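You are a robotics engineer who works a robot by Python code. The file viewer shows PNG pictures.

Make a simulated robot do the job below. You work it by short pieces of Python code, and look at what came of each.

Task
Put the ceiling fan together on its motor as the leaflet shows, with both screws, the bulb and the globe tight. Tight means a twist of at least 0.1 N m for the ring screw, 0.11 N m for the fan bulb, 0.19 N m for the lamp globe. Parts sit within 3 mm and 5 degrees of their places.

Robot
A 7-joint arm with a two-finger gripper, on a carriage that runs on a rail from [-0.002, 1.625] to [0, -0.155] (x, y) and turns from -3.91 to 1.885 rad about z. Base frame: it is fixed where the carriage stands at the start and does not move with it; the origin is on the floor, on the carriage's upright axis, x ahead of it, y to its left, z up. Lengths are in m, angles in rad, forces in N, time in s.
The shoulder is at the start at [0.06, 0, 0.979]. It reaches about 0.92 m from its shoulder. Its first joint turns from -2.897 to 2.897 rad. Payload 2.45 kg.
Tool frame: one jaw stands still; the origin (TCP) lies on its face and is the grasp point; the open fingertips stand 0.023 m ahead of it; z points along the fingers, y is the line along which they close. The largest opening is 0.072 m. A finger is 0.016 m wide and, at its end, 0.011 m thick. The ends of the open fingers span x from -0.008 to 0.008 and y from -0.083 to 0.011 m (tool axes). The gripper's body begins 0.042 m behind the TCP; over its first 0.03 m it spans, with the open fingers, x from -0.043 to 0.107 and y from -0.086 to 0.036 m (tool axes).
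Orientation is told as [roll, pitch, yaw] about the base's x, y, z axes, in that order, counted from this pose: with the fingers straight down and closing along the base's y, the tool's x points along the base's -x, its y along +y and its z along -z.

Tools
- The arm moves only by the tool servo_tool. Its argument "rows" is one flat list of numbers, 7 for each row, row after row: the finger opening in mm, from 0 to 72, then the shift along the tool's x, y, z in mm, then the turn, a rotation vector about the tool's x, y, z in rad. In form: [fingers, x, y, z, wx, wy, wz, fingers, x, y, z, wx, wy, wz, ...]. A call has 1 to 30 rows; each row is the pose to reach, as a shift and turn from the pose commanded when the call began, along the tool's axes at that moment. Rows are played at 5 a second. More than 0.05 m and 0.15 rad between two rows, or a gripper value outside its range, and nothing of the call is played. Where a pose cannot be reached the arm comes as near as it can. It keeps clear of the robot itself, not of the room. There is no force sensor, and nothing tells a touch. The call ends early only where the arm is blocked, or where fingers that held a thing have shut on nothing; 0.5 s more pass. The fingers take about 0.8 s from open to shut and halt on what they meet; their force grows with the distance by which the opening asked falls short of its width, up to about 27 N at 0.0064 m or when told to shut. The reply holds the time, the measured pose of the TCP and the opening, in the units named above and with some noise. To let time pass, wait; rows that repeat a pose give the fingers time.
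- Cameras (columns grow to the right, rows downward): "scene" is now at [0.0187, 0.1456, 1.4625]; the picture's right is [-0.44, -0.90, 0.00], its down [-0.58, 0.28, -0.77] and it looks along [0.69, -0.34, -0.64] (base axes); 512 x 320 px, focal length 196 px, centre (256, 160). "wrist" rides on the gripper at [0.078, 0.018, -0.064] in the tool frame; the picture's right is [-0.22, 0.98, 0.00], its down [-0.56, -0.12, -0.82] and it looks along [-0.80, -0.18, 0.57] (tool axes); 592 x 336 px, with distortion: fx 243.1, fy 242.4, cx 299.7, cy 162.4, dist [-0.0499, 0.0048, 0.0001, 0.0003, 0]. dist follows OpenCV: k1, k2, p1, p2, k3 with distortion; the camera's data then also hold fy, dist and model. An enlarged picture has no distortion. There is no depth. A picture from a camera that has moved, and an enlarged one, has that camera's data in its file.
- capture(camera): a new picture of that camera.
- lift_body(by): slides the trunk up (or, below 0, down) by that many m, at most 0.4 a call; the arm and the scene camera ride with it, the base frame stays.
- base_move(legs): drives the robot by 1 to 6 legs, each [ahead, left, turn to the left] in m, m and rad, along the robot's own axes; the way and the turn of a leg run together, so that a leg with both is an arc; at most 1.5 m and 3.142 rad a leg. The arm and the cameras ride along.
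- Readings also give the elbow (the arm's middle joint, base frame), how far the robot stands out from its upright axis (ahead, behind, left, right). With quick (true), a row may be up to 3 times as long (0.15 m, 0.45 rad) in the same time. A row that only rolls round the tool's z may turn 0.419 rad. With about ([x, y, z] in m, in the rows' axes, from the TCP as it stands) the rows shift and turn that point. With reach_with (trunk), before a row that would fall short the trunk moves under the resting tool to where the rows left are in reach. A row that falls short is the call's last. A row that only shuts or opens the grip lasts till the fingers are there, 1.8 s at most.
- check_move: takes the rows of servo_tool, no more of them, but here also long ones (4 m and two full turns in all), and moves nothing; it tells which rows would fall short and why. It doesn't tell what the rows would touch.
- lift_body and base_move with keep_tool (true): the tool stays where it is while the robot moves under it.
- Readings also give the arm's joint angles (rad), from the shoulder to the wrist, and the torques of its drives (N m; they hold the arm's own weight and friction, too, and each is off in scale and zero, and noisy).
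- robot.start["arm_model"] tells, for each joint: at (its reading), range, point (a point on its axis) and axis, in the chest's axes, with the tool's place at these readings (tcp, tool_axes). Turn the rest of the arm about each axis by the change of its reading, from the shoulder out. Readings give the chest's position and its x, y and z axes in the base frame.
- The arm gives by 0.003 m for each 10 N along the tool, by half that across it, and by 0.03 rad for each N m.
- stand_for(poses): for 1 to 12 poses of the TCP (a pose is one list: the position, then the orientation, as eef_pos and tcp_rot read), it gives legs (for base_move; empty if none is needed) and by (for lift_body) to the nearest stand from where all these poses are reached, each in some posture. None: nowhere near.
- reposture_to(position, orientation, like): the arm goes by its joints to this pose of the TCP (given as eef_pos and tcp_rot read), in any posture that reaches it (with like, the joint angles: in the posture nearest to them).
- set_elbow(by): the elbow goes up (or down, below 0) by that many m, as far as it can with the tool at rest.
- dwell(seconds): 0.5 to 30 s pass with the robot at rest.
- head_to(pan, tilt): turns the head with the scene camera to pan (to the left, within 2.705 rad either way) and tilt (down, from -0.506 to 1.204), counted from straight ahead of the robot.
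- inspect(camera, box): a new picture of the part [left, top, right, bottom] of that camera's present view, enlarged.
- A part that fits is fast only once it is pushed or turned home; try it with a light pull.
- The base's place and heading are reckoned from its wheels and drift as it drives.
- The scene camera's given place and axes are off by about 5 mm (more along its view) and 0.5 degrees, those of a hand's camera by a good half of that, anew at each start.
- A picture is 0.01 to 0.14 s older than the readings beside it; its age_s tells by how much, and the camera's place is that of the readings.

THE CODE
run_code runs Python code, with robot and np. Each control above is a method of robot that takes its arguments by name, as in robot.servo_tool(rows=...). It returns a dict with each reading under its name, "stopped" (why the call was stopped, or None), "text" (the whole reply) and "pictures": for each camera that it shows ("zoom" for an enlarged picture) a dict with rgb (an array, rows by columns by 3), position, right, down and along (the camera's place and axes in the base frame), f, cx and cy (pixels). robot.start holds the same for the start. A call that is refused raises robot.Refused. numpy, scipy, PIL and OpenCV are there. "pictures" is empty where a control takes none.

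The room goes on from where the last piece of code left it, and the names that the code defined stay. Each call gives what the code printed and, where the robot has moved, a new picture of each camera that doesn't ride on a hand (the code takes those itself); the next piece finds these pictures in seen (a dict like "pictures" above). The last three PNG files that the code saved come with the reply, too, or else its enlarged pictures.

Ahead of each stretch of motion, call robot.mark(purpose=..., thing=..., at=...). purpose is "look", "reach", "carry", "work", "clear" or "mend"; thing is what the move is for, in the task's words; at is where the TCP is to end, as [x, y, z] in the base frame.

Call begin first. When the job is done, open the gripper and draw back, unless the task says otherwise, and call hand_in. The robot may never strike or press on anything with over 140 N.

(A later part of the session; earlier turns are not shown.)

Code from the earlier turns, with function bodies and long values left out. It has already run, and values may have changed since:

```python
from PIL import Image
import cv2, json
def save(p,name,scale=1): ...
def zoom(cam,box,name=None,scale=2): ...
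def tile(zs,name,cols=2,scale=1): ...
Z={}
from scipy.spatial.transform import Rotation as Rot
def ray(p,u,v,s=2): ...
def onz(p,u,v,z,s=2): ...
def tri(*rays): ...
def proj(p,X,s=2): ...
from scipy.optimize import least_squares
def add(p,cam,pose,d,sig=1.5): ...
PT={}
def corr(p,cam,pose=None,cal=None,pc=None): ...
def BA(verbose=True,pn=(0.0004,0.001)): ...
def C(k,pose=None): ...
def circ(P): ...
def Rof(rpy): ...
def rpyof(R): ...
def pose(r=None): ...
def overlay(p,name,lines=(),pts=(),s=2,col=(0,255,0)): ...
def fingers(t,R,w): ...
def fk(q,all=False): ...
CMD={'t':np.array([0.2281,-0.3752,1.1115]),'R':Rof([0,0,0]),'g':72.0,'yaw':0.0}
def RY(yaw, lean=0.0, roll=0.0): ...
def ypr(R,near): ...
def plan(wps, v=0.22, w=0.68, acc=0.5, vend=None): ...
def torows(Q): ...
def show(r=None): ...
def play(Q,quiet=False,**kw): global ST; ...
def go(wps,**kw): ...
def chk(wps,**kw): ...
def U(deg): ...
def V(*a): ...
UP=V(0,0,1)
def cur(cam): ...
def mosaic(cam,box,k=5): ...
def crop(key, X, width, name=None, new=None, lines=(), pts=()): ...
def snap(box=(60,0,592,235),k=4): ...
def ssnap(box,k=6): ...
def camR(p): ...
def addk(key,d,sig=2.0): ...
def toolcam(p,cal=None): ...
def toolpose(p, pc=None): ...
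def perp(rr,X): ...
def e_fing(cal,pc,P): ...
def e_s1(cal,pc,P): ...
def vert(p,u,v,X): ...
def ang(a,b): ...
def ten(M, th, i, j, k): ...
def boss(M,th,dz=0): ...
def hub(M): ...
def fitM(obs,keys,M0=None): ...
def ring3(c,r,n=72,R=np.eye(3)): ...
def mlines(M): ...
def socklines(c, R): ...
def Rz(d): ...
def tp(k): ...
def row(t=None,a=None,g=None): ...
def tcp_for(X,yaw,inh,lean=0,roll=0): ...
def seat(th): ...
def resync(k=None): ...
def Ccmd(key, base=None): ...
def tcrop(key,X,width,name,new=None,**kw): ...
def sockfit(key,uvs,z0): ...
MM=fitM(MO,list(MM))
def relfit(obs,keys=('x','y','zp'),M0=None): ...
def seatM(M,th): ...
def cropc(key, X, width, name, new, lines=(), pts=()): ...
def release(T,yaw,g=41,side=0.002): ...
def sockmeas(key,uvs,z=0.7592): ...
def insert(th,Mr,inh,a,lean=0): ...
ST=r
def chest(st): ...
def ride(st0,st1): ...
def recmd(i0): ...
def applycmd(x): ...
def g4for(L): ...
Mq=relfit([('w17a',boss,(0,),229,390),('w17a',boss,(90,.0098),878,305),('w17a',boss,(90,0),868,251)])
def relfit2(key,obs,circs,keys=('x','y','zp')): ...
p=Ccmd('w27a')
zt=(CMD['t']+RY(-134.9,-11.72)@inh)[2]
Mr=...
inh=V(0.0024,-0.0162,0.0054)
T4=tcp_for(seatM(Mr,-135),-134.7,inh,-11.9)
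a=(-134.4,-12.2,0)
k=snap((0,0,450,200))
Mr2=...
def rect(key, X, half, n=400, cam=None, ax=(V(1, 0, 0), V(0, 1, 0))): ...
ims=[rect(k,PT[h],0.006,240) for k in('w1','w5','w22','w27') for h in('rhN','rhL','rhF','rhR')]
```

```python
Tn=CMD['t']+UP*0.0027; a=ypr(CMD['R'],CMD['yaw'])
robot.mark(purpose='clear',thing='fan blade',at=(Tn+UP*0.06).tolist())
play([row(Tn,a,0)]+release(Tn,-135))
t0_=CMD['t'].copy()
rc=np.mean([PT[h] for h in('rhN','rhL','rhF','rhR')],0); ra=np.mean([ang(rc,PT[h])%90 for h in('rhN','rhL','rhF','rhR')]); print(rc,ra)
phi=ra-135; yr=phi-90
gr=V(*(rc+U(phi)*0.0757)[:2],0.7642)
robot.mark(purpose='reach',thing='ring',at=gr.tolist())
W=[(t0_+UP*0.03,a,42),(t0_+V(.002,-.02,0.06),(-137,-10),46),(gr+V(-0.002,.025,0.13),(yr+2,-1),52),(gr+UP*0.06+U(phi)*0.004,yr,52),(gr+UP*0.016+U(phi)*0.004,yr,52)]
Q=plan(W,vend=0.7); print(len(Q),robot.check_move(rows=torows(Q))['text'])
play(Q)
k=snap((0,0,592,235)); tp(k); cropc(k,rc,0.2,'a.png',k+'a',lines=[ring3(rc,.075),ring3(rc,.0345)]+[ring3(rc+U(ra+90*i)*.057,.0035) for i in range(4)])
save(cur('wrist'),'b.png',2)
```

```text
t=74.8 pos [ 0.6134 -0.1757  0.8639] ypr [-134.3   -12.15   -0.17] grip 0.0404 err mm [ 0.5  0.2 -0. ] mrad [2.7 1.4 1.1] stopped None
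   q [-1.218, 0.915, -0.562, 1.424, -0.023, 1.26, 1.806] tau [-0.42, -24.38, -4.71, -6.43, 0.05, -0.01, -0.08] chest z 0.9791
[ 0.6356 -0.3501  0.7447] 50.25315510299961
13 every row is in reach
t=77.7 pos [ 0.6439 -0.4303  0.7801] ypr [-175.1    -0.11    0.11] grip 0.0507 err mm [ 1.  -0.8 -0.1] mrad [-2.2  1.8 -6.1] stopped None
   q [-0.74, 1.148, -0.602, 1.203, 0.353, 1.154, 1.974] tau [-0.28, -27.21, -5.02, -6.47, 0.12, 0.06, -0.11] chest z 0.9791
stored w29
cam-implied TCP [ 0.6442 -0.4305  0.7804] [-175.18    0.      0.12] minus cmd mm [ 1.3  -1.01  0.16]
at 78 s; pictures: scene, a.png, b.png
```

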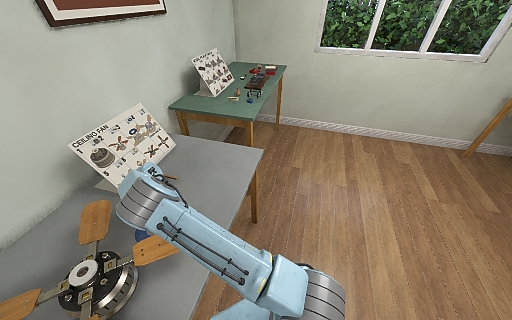

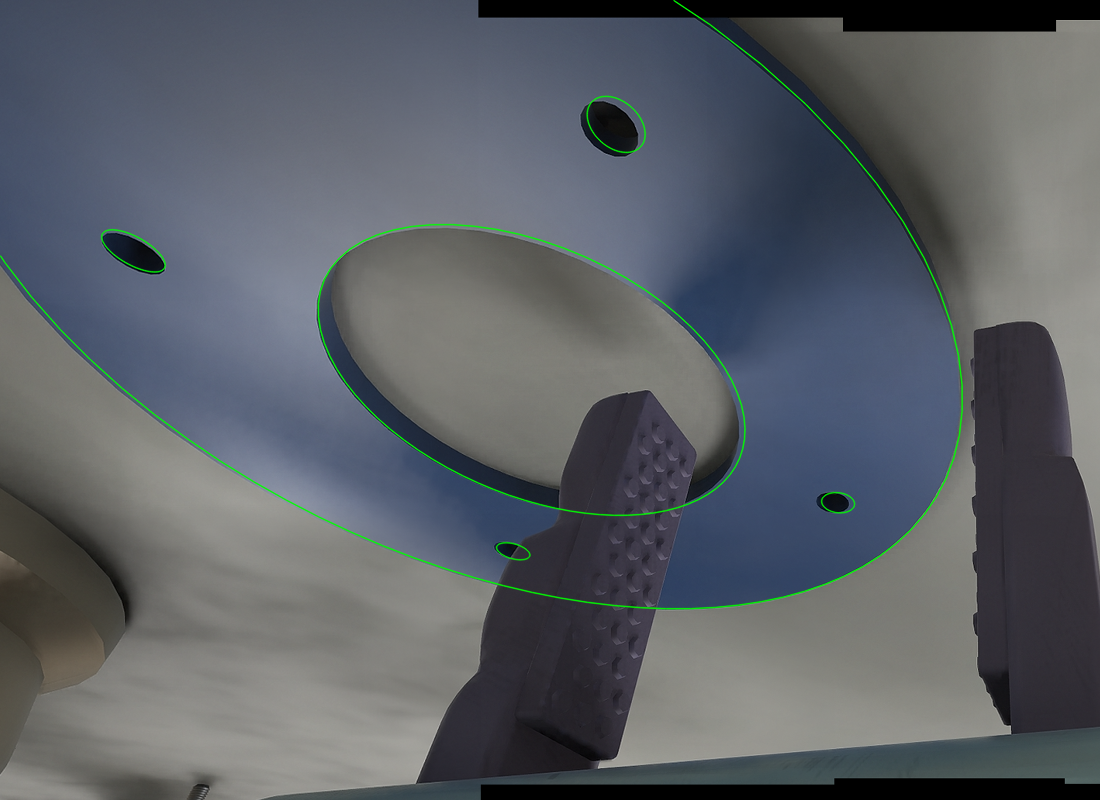

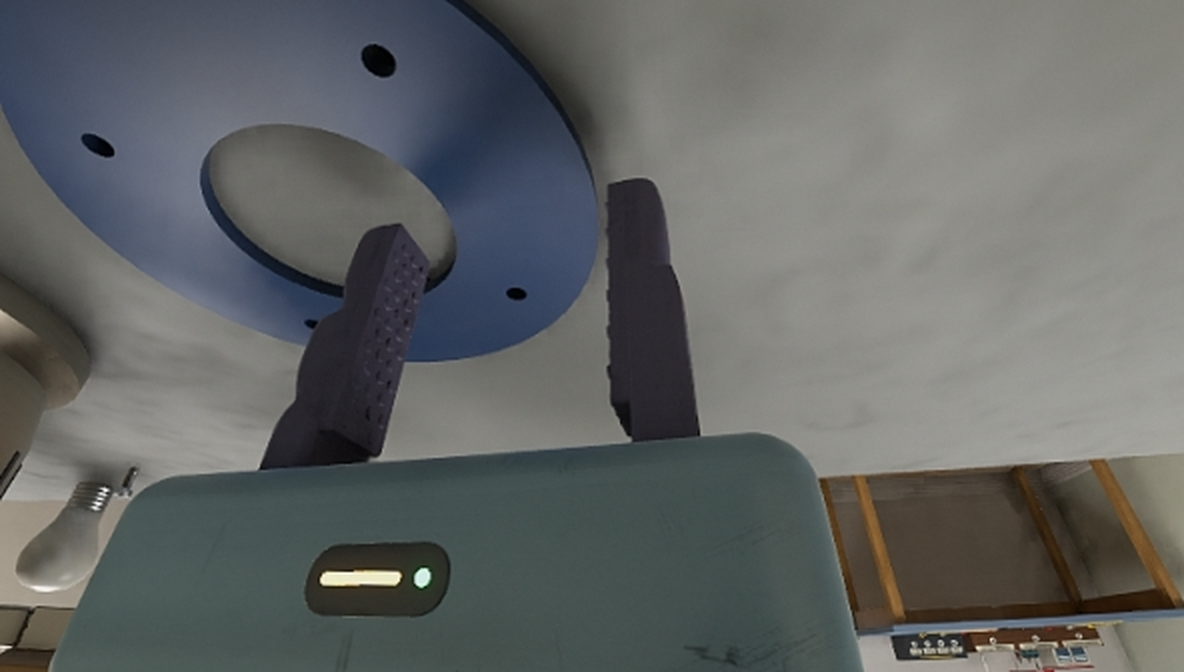

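```python
def ringfit(cam,obs,x0):
    def f(x): return np.concatenate([proj(cam,x[:3]+U(x[3]+d)*.057)[0]-(u,v) for d,u,v in obs])
    s=least_squares(f,x0,x_scale=[.001]*3+[1]); print(s.x,f(s.x).round(1)); return s.x
x=ringfit(Ccmd('w29a'),[(-90,610,128),(0,133,254),(180,833,503)],np.r_[rc,ra])
rc2=x[:3]; p=Ccmd('w29a')
print('radii',[round(np.linalg.norm(onz(p,*uv,rc2[2])-rc2),4) for uv in[(440,227),(317,313),(740,430),(960,400),(690,609),(0,262)]])
print('thick',[np.linalg.norm((onz(p,800,70,rc2[2]-d)-rc2)[:2]) for d in(.003,.004,.005)],[np.linalg.norm((onz(p,460,457,rc2[2]-d)-rc2)[:2]) for d in(.003,.004,.005)])
gr=V(*(rc2+U(phi)*0.0756)[:2],rc2[2]-0.0032+0.023); yr_=yr+0.35; print(gr)
robot.mark(purpose='reach',thing='ring',at=gr.tolist())
play(list(plan([(gr+UP*.005+U(phi)*.002,yr_,None),(gr,yr_,None)],v=0.05))+[row(gr,yr_,0),row(gr,yr_,0)])
k=snap((0,0,400,235)); tp(k); tcrop(k,(0,-.06,.02),0.22,'a.png',k+'a');
```

```text
[ 0.635  -0.3488  0.7441 50.331 ] [-0.1  0.4 -0.1 -0.2  0.4 -0.4]
radii [np.float64(0.0345), np.float64(0.0343), np.float64(0.0345), np.float64(0.0758), np.float64(0.0755), np.float64(0.0754)]
thick [np.float64(0.07753141417423631), np.float64(0.07710052454459367), np.float64(0.07666999623107662)] [np.float64(0.03288386187414882), np.float64(0.03433063478355532), np.float64(0.03578087500893325)]
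[ 0.642  -0.4241  0.7639]
t=79.8 pos [ 0.6426 -0.4247  0.7646] ypr [-174.64   -0.11   -0.06] grip 0.0416 err mm [ 0.6 -0.6  0.7] mrad [ 0.8  2.1 -4.2] stopped None
   q [-0.745, 1.168, -0.592, 1.216, 0.374, 1.117, 1.974] tau [-0.45, -27.25, -5.12, -6.25, 0.13, 0.06, -0.06] chest z 0.9791
stored w30
cam-implied TCP [ 0.6411 -0.4257  0.7647] [-174.58   -0.2     0.09] minus cmd mm [-0.89 -1.6   0.83]
at 80 s; pictures: scene, a.png
```

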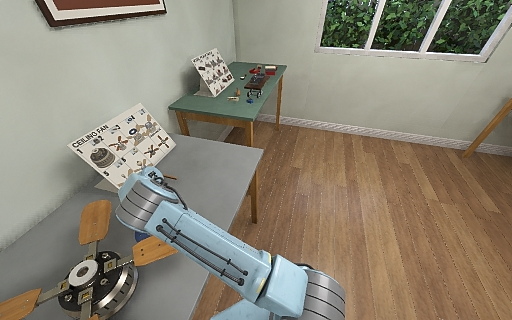

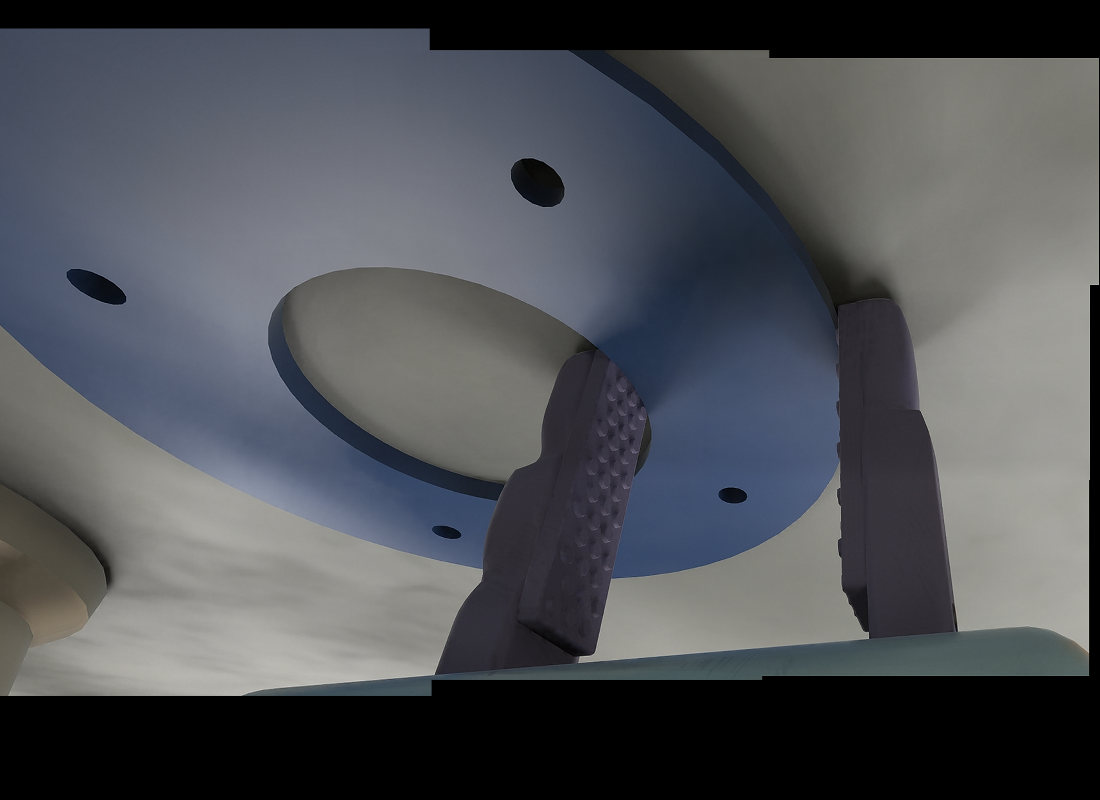

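```python
def ring6(cam,obs,c0,R0_):
    def f(x): 
        R=Rot.from_rotvec(x[3:]).as_matrix()@R0_
        return np.concatenate([proj(cam,x[:3]+R@U(d)*.057)[0]-(u,v) for d,u,v in obs])
    s=least_squares(f,np.r_[c0,0,0,0],x_scale=[.001]*3+[.01]*3); print(s.x[:3],np.degrees(s.x[3:]),f(s.x).round(1)); return s.x[:3],Rot.from_rotvec(s.x[3:]).as_matrix()@R0_
ci,Ri=ring6(toolcam(Z['w30a']),[(45,538,183),(-45,96,286),(135,733,495),(-135,447,532)],V(0,-.0755,.02),np.eye(3))
robot.mark(purpose='carry',thing='ring',at=[0.693,-0.177,0.912])
if ci[2]<0.0212:
    go([(gr+UP*0.02,yr_,None)],v=0.08,acc=0.8)
    k=snap((0,0,400,235)); tp(k); tcrop(k,(0,-.06,.02),0.22,'a.png',k+'a');
```

```text
[ 0.0005 -0.0759  0.0196] [-0.0626  0.2609  0.1391] [ 0.1 -0.2  0.1  0.3  0.1  0.3 -0.3 -0.4]
t=81.5 pos [ 0.6426 -0.4242  0.7826] ypr [-174.58    0.23   -0.06] grip 0.0416 err mm [ 0.6 -0.1 -1.3] mrad [ 1.4 -3.9 -3.2] stopped None
   q [-0.75, 1.136, -0.599, 1.223, 0.358, 1.141, 1.97] tau [-0.79, -28.78, -5.25, -7.11, 0.25, 0.14, -0.02] chest z 0.9791
stored w31
cam-implied TCP [ 0.6421 -0.4246  0.7833] [-174.67    0.19    0.04] minus cmd mm [ 0.14 -0.49 -0.58]
at 81 s; pictures: scene, a.png
```

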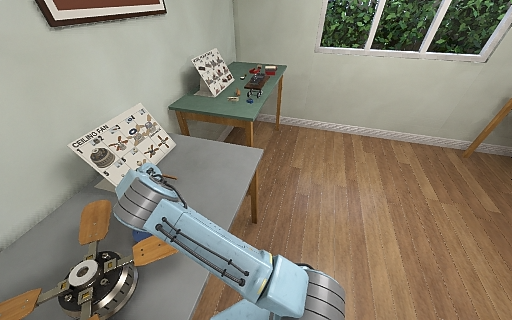

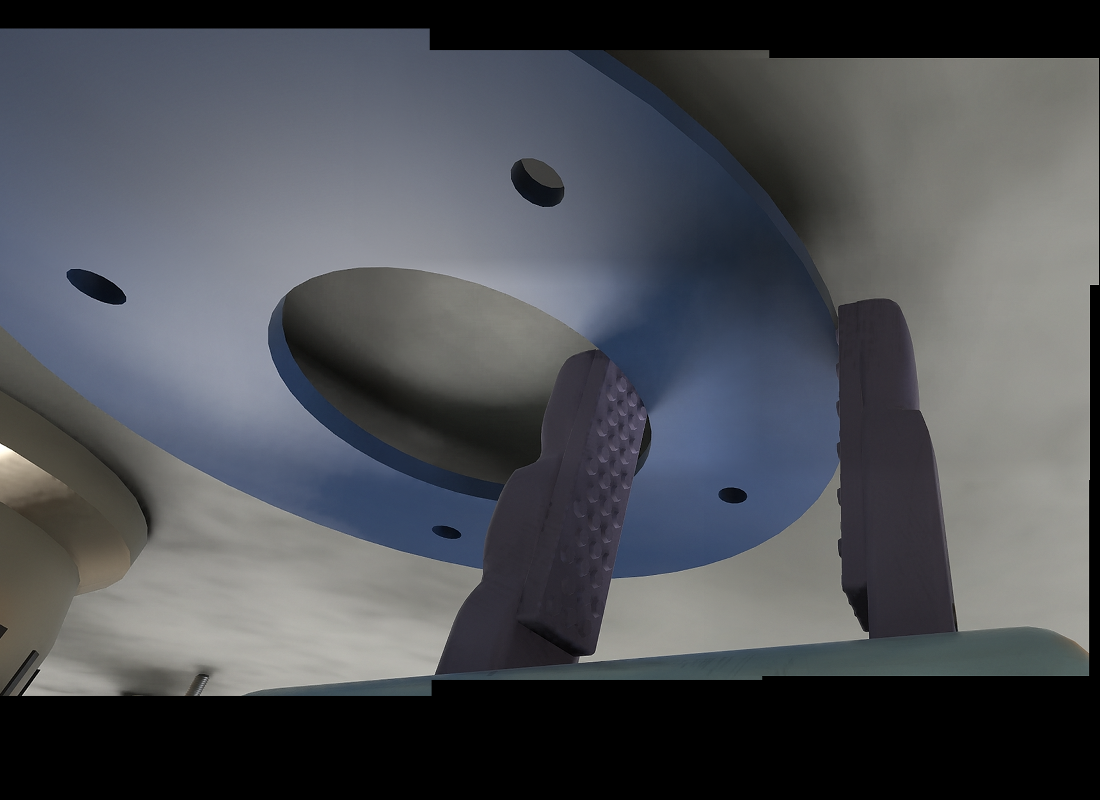

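```python
MM.update(x=.6398,y=-.1238)
yq=-135+MM['yaw']+0.14; ar=(yq,0,6)
Tr=tcp_for(hub(MM)+UP*0.0023,yq,ci,0,6); print(Tr)
W=[(gr+V(0,.005,0.11),yr_+3,None),(V(0.66,-0.345,0.94),(yr_+17,0,2),None),(Tr+V(-.002,-.014,0.033),(yq-1,0,5.5),None),(Tr+UP*0.012,ar,None)]
Q=plan(W,v=0.16,acc=1.0,vend=1.0); print(len(Q),robot.check_move(rows=torows(Q))['text'])
for q in Q[::2]: print((q[:3]+RY(*q[3:6])@ci-hub(MM)).round(3),end=' ')
robot.mark(purpose='carry',thing='ring',at=Tr.tolist())
play(Q)
k=snap((0,0,592,235)); tp(k); cropc(k,hub(MM),0.22,'a.png',k+'a',lines=mlines(MM)); save(cur('wrist'),'b.png',2)
```

```text
[ 0.6919 -0.1756  0.914 ]
17 every row is in reach
[-0.005 -0.225 -0.116] [-0.005 -0.224 -0.09 ] [-0.008 -0.221 -0.04 ] [-0.01  -0.193  0.012] [-0.008 -0.142  0.034] [-0.006 -0.087  0.036] [-0.003 -0.035  0.036] [-0.    -0.005  0.027] [0.    0.    0.014] t=85.2 pos [ 0.6932 -0.1765  0.9263] ypr [-134.7     0.06    5.73] grip 0.0416 err mm [ 1.3 -0.9  0.3] mrad [ 4.   2.7 -3.3] stopped None
   q [-1.133, 0.913, -0.541, 1.173, 0.044, 1.278, 1.794] tau [-0.4, -27.56, -3.95, -8.45, 0.11, 0.22, -0.05] chest z 0.9791
stored w32
cam-implied TCP [ 0.6925 -0.1763  0.9278] [-134.78    0.02    5.9 ] minus cmd mm [ 0.63 -0.7   1.75]
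at 85 s; pictures: scene, a.png, b.png
```

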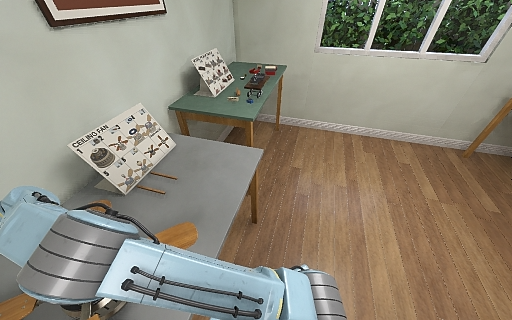

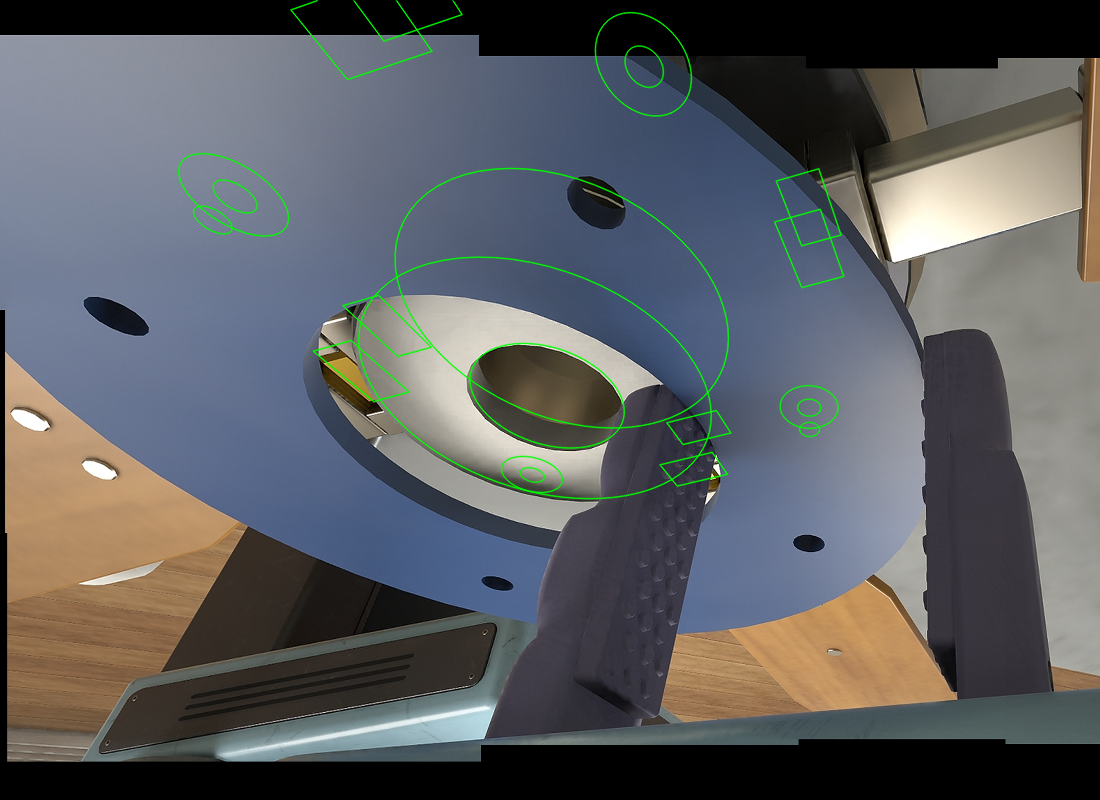

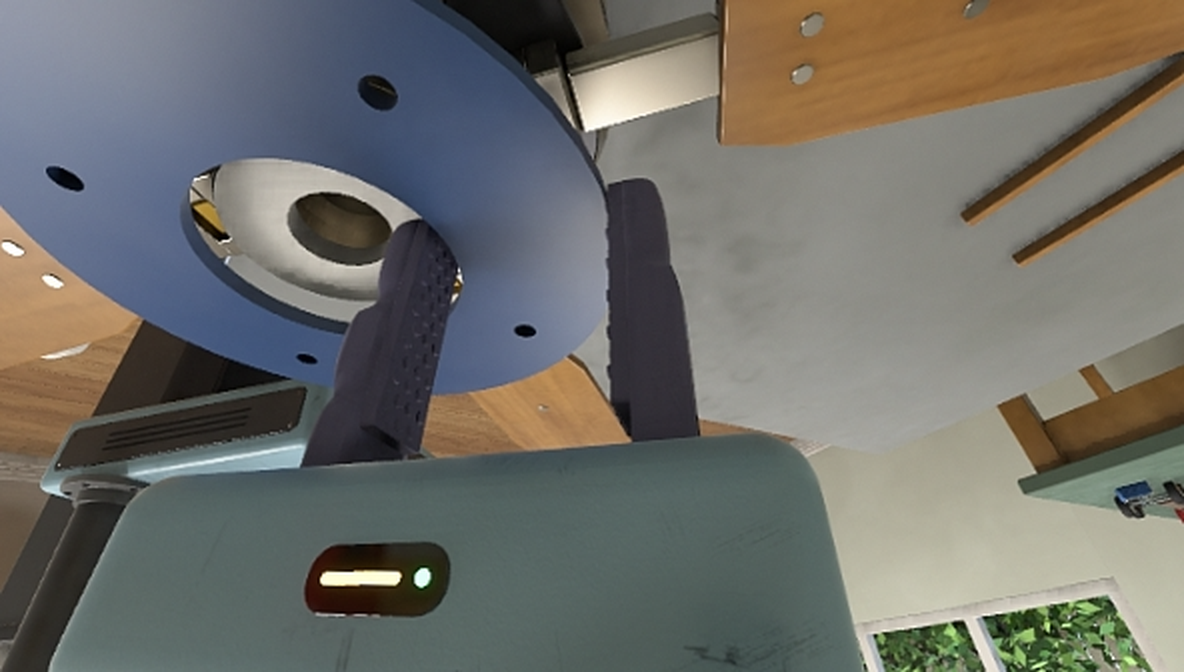

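```python
ar=(yq+0.2,0,6.15)
Tr2=Tr+V(-0.0003,0.0003,-0.0004)
go([(Tr2,ar,None)],v=0.03)
k=snap((0,0,450,235),5); tp(k); cropc(k,hub(MM),0.1,'a.png',k+'a',lines=[ring3(hub(MM),.0143),ring3(hub(MM),.0318)]); tcrop(k,(0,-.06,.02),0.22,'b.png',k+'b'); cropc(k,seat(-45)+U(-45)*.035,0.1,'c.png',k+'c',lines=socklines(seat(-45),Rz(-44.65)));
```

```text
t=86.5 pos [ 0.6907 -0.1761  0.9137] ypr [-134.24    0.06    6.07] grip 0.0416 err mm [-0.9 -0.8  0.1] mrad [1.6 0.3 1.2] stopped None
   q [-1.136, 0.922, -0.534, 1.196, 0.059, 1.237, 1.796] tau [-0.53, -26.6, -4.1, -7.89, 0.17, 0.16, -0.09] chest z 0.9791
stored w33
cam-implied TCP [ 0.6919 -0.1767  0.9144] [-134.34    0.1     5.99] minus cmd mm [ 0.33 -1.39  0.73]
at 86 s; pictures: scene, a.png, b.png, c.png
```

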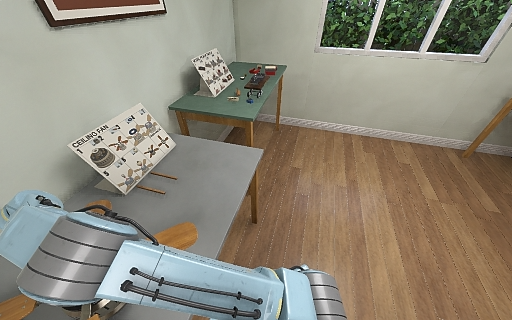

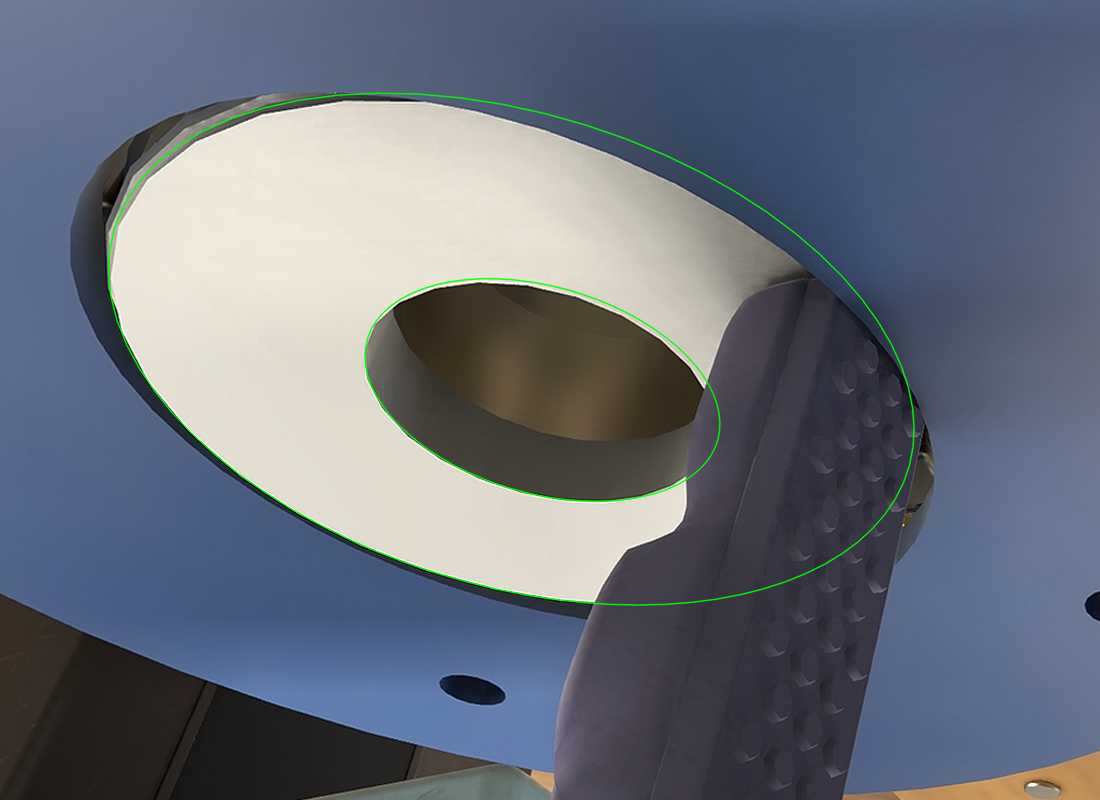

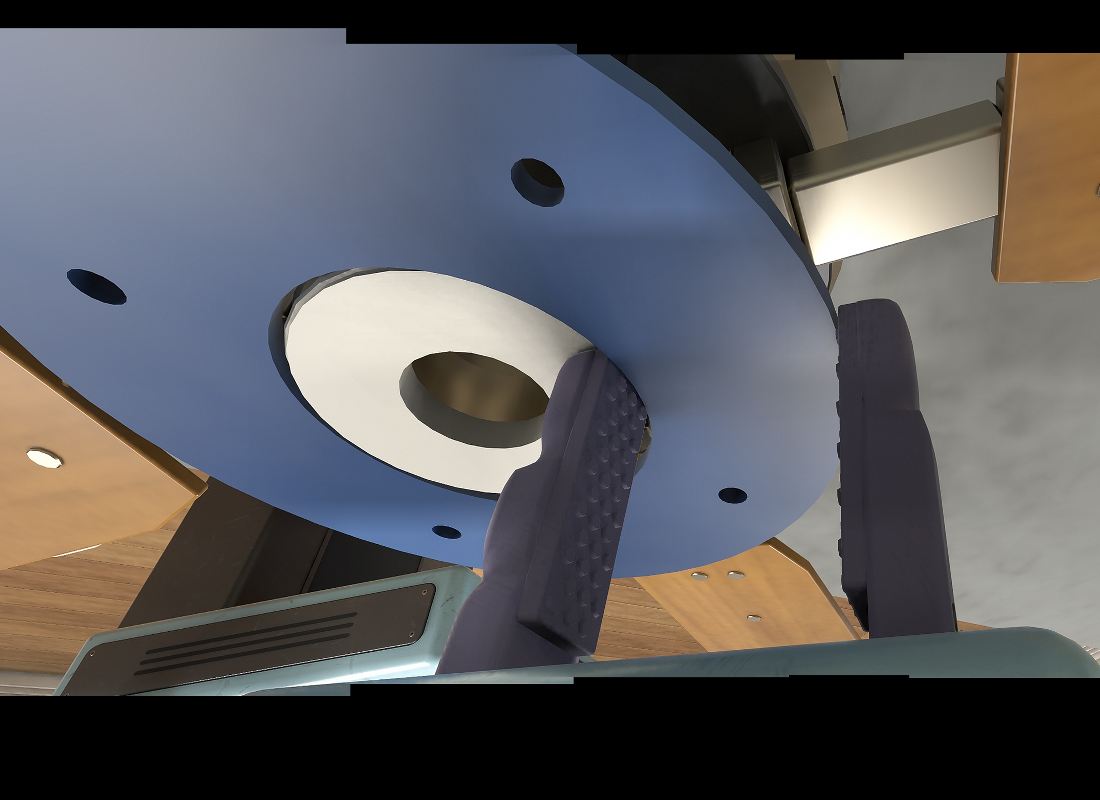

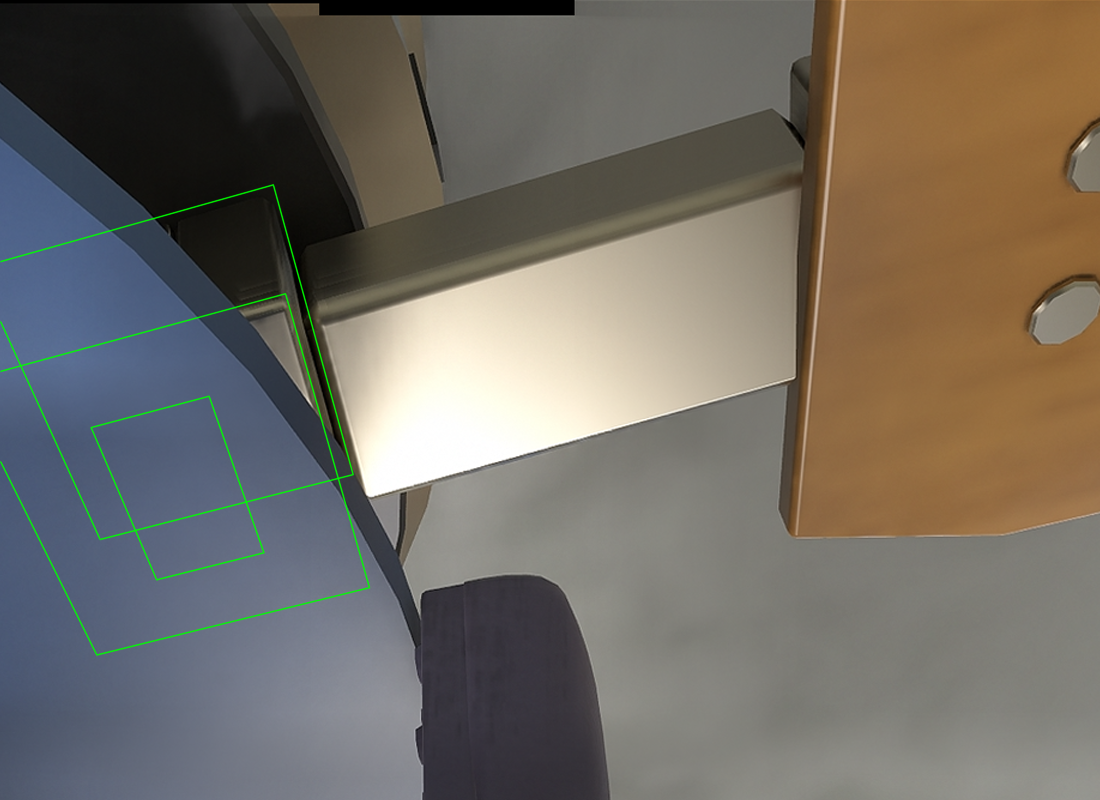

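```python
Mr=relfit2('w33a',[(lambda M:seatM(M,-45)+U(-44.65)*.0145+U(45.35)*.0155,(),287,301)],[(.0143,365,352),(.0143,483,283),(.0143,660,340),(.0143,610,501),(.0143,440,460),(.0318,110,280),(.0318,365,544),(.0318,570,603),(.0315,258,112),(.0315,343,101),(.0315,146,178)])
Rm=RY(-134.29,0.08,6.03); c=CMD['t']+Rm@ci; print('ring centre - hub',(c-hub(Mr))*1000)
for d,th in((45,0),(-45,90),(135,-90),(-135,180)): print(th,((CMD['t']+Rm@(ci+Ri@U(d)*.057+V(0,0,.004))-boss(Mr,th))*1000).round(2))
```

```text
{'x': 0.58072, 'y': -0.10638, 'zp': 0.79522} [ 567.2 -254.2  -64.3  118.3  224.6  152.4  -17.8  -17.1   28.6  150.   115.1  147.4   44.7]
ring centre - hub [ 58.6134 -17.3101  45.9745]
0 [ 58.79 -17.21  71.87]
90 [ 58.85 -17.69  63.32]
-90 [ 58.99 -17.51  71.37]
180 [ 59.04 -17.99  62.82]
at 86 s; pictures: none, as the robot has not moved
```

```python
uvc=proj(Ccmd('w33a'),onz(Ccmd('w33c'),287,301,.859))[0]
cc=[(.0143,365,352),(.0143,483,283),(.0143,660,340),(.0143,610,501),(.0143,440,460),(.0316,110,280),(.0318,365,544),(.0318,570,603),(.0315,258,112),(.0315,343,101),(.0315,146,178)]
for ob in([],[(lambda M:seatM(M,-45)+U(-44.65)*.0148+U(45.35)*.0152,(),*uvc)]):
    Mr=relfit2('w33a',ob,cc)
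    c=CMD['t']+Rm@ci; print('ring centre - hub',(c-hub(Mr))*1000)
    for d,th in((45,0),(-45,90),(135,-90),(-135,180)): print(th,((CMD['t']+Rm@(ci+Ri@U(d)*.057+V(0,0,.004))-boss(Mr,th))*1000).round(2))
```

```text
{'x': 0.63899, 'y': -0.12355, 'zp': 0.83885} [-1.8 -2.9 -2.5 -0.2  0.8  0.4 -5.5  3.   3.   0.3  1.7]
ring centre - hub [ 0.3403 -0.1355  2.3414]
0 [ 0.52 -0.03 28.24]
90 [ 0.57 -0.51 19.68]
-90 [ 0.72 -0.34 27.74]
180 [ 0.77 -0.82 19.19]
{'x': 0.63927, 'y': -0.12367, 'zp': 0.83908} [-1.6 -1.6 -1.  -2.8 -3.5 -1.1  1.1  0.7 -5.7  2.1  2.9  0.1  1.9]
ring centre - hub [ 0.0653 -0.0206  2.1148]
0 [ 0.24  0.08 28.01]
90 [ 0.3  -0.4  19.46]
-90 [ 0.44 -0.22 27.52]
180 [ 0.5  -0.7  18.96]
at 86 s; pictures: none, as the robot has not moved
```

```python
robot.mark(purpose='clear',thing='ring',at=CMD['t'].tolist())
play([row(g=50)])
k=snap((0,0,450,235),5); tp(k); cropc(k,hub(MM)-UP*.015,0.2,'a.png',k+'a',lines=[ring3(hub(MM)-UP*.0214,.0755)]+[ring3(boss(MM,th,.004),.0035) for th in(0,90,180,270)]);
```

```text
t=87.0 pos [ 0.6919 -0.176   0.9147] ypr [-134.24    0.06    5.96] grip 0.0495 err mm [ 0.3 -0.7  1.1] mrad [3.  1.7 1.2] stopped None
   q [-1.134, 0.922, -0.534, 1.192, 0.059, 1.241, 1.796] tau [-0.55, -24.22, -3.45, -7.47, -0.04, 0.09, -0.07] chest z 0.9791
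stored w34
cam-implied TCP [ 0.6909 -0.1763  0.9149] [-134.38    0.07    5.95] minus cmd mm [-0.65 -0.94  1.27]
at 87 s; pictures: scene, a.png
```

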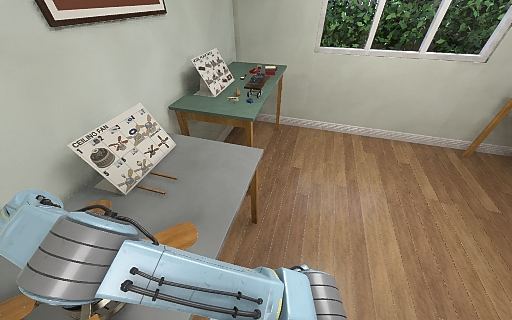

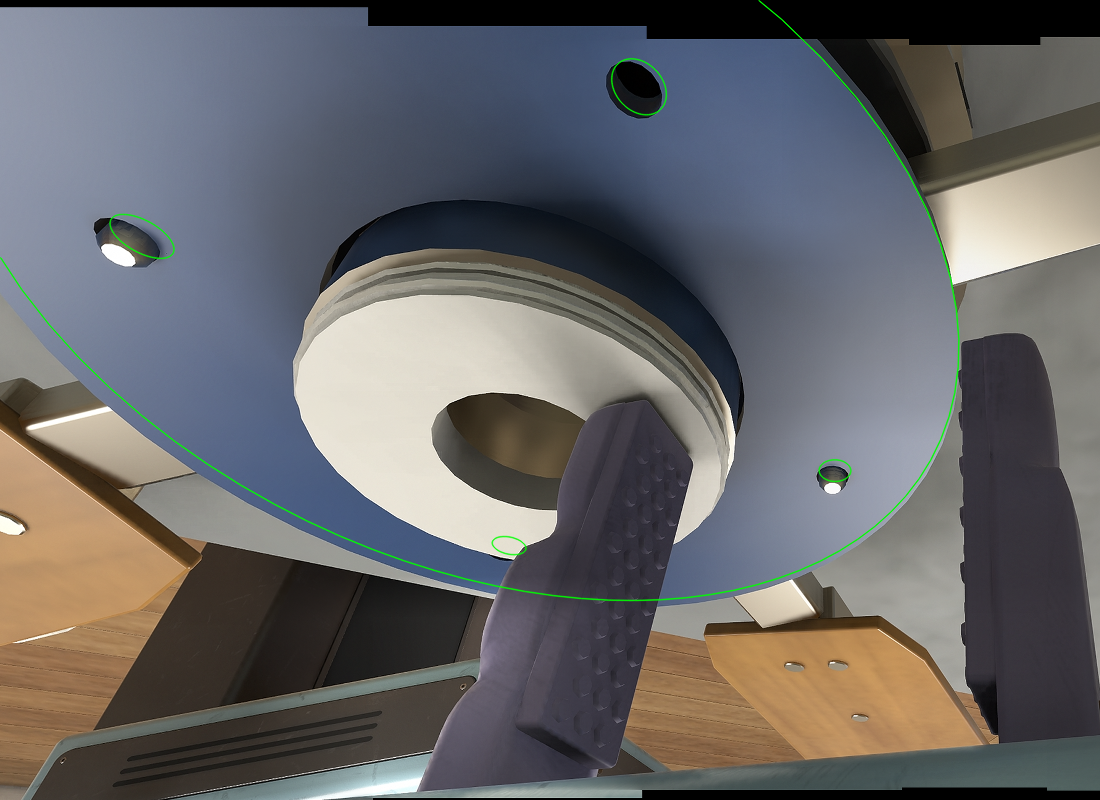

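```python
def side(key,X,half,n=500,cam=None):
    c=cam or C(key); d=np.array(X)-c['position']; h=np.degrees(np.arctan2(d[1],d[0])); print(key,'elev',np.degrees(np.arctan2(-d[2],np.hypot(*d[:2]))).round(1),'dist',np.linalg.norm(d).round(3))
    im=rect(key,X,half,n,c,(U(h-90),UP)).copy(); return im
def grid(im,half,step):
    n=im.shape[0]
    for g in np.arange(-int(half/step),int(half/step)+1):
        x=int(round(n/2+g*step/half*n/2)); L=14 if g%5==0 else 6
        cv2.line(im,(x,0),(x,L),(255,255,0),1); cv2.line(im,(0,x),(L,x),(255,255,0),1)
    return im
sA=PT['scrA']; sB=PT['scrB']
tile([grid(side('w29',sA-UP*.009,.0125),.0125,.001),grid(side('w11',sA-UP*.009,.0125),.0125,.001),grid(side('w29',V(.401,.0165,.785),.05),.05,.005),grid(side('w9',V(.401,.0165,.785),.05),.05,.005)],'a.png')
t,R=toolpose(Z['w9'])
def box(lo,hi):
    x0,y0,z0=lo;x1,y1,z1=hi
    return [[(x0,y0,z),(x1,y0,z),(x1,y1,z),(x0,y1,z),(x0,y0,z)] for z in(z0,z1)]+[[(x,y,z0),(x,y,z1)] for x in(x0,x1) for y in(y0,y1)]
HL=box((-.018,-.086,-.072),(.018,.036,-.042))+box((-.043,-.018,-.082),(-.018,.018,-.042))+box((.065,0,-.085),(.107,.036,-.05))+[ring3((0,0,z),.041) for z in(-.085,-.11)]
crop('s3',t+UP*.07,0.3,'b.png','s3h',lines=[np.array(l)@R.T+t for l in HL])
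t,R=toolpose(Z['w1']); crop('s1',t+UP*.07,0.3,'c.png','s1h',lines=[np.array(l)@R.T+t for l in HL]);
```

```text
w29 elev 11.3 dist 0.488
w11 elev 38.5 dist 0.287
w29 elev 6.2 dist 0.56
w9 elev 31.7 dist 0.339
at 87 s; pictures: a.png, b.png, c.png
```

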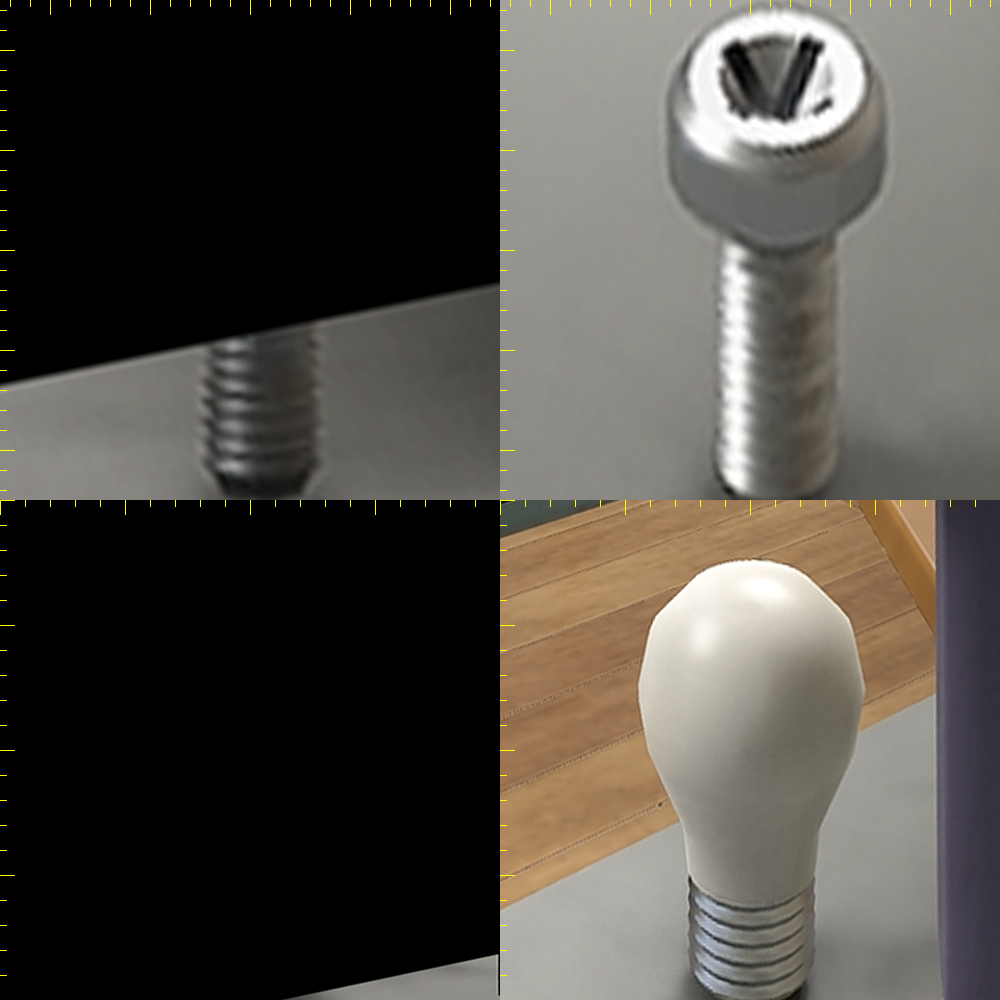

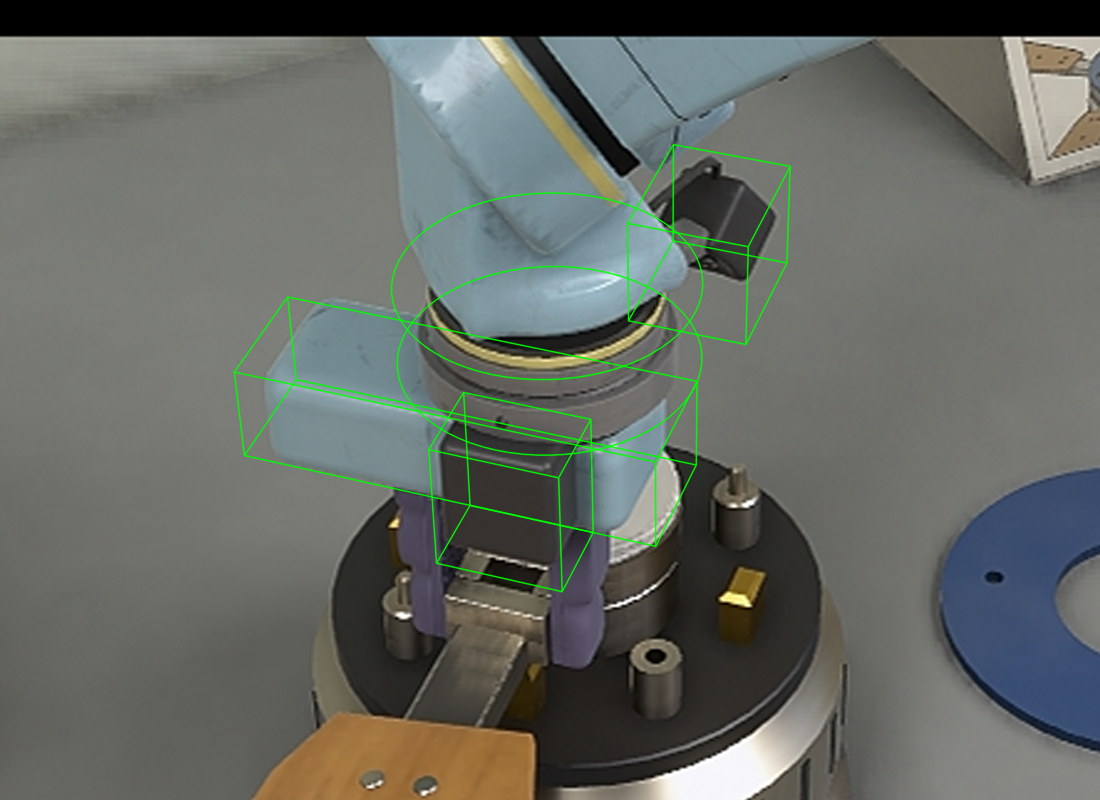

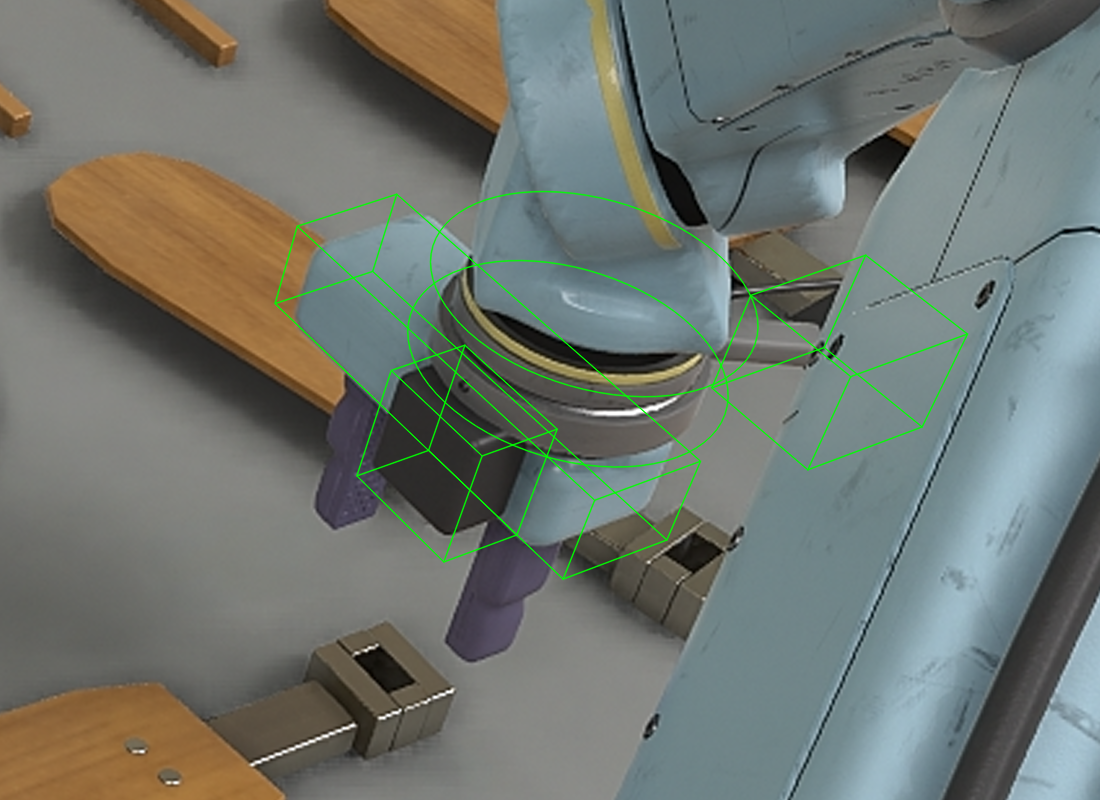

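```python
tl=V(0.665,-0.135,0.96)
robot.mark(purpose='clear',thing='ring',at=tl.tolist())
go([(CMD['t']+UP*0.02,(-134,0,5),45),(tl,(-115,0,0),24)],v=0.15)
robot.mark(purpose='reach',thing='ring screw',at=[0.666,0.071,0.777])
st0=ST
r=robot.base_move(legs=[[0,0,0.82],[0,0.152,0]],keep_tool=True); ST=r; print(r['text']); show()
k=snap((0,0,592,235)); tp(k); save(cur('wrist'),'a.png',2)
ks=ssnap([150,110,350,250]); crop(ks,hub(MM),0.6,'b.png',ks+'a',lines=mlines(MM),pts=[PT[n] for n in('scrA','scrB','kNR','kNL','kFL','plus')]);
```

```text
t=88.5 pos [ 0.6643 -0.1364  0.9611] ypr [-115.22    0.      0.06] grip 0.0253 err mm [-0.7 -1.4  1.1] mrad [-0.4 -0.9 -3.9] stopped None
   q [-1.134, 0.824, -0.431, 1.196, -0.066, 1.407, 1.492] tau [-0.56, -24.68, -2.96, -8.58, -0.04, 0.18, -0.08] chest z 0.9791
time: 98.7
eef_pos: [0.6654, -0.1372, 0.9609]
tcp_rot: [0.003, 0.0, -2.002]
grip_width: 0.0253
joint angles: [-0.075, 0.834, -0.583, 1.239, 0.051, 1.412, 1.087]
joint torques: [-0.36, -24.07, -4.27, -7.75, 0.0, -0.01, 0.0]
elbow: [0.3827, 0.0021, 1.2274]
trunk travel left (down, up): [-0.462, 0.128]
robot x, y, heading: [0.0012, -0.0029, 0.005]
stands out: [0.74, 0.228, 1.838, 0.363]
chest position: [0.0002, -0.0019, 0.9793]
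chest axes: [[1.0, 0.0052, 0.0], [-0.0052, 1.0, -0.0004], [0.0, 0.0004, 1.0]]
head pan, tilt: [-0.459, 0.698]
t=98.7 pos [ 0.6654 -0.1372  0.9609] ypr [-114.71    0.      0.17] grip 0.0253 err mm [ 0.4 -2.2  0.9] mrad [-1.3 -2.7  5.1] stopped None
   q [-0.075, 0.834, -0.583, 1.239, 0.051, 1.412, 1.087] tau [-0.36, -24.07, -4.27, -7.75, 0.0, -0.01, 0.0] chest z 0.9793
stored w35
cam-implied TCP [ 0.6645 -0.1372  0.9609] [-114.83   -0.      0.22] minus cmd mm [-0.52 -2.19  0.94]
stored s7
at 99 s; pictures: scene, a.png, b.png
```

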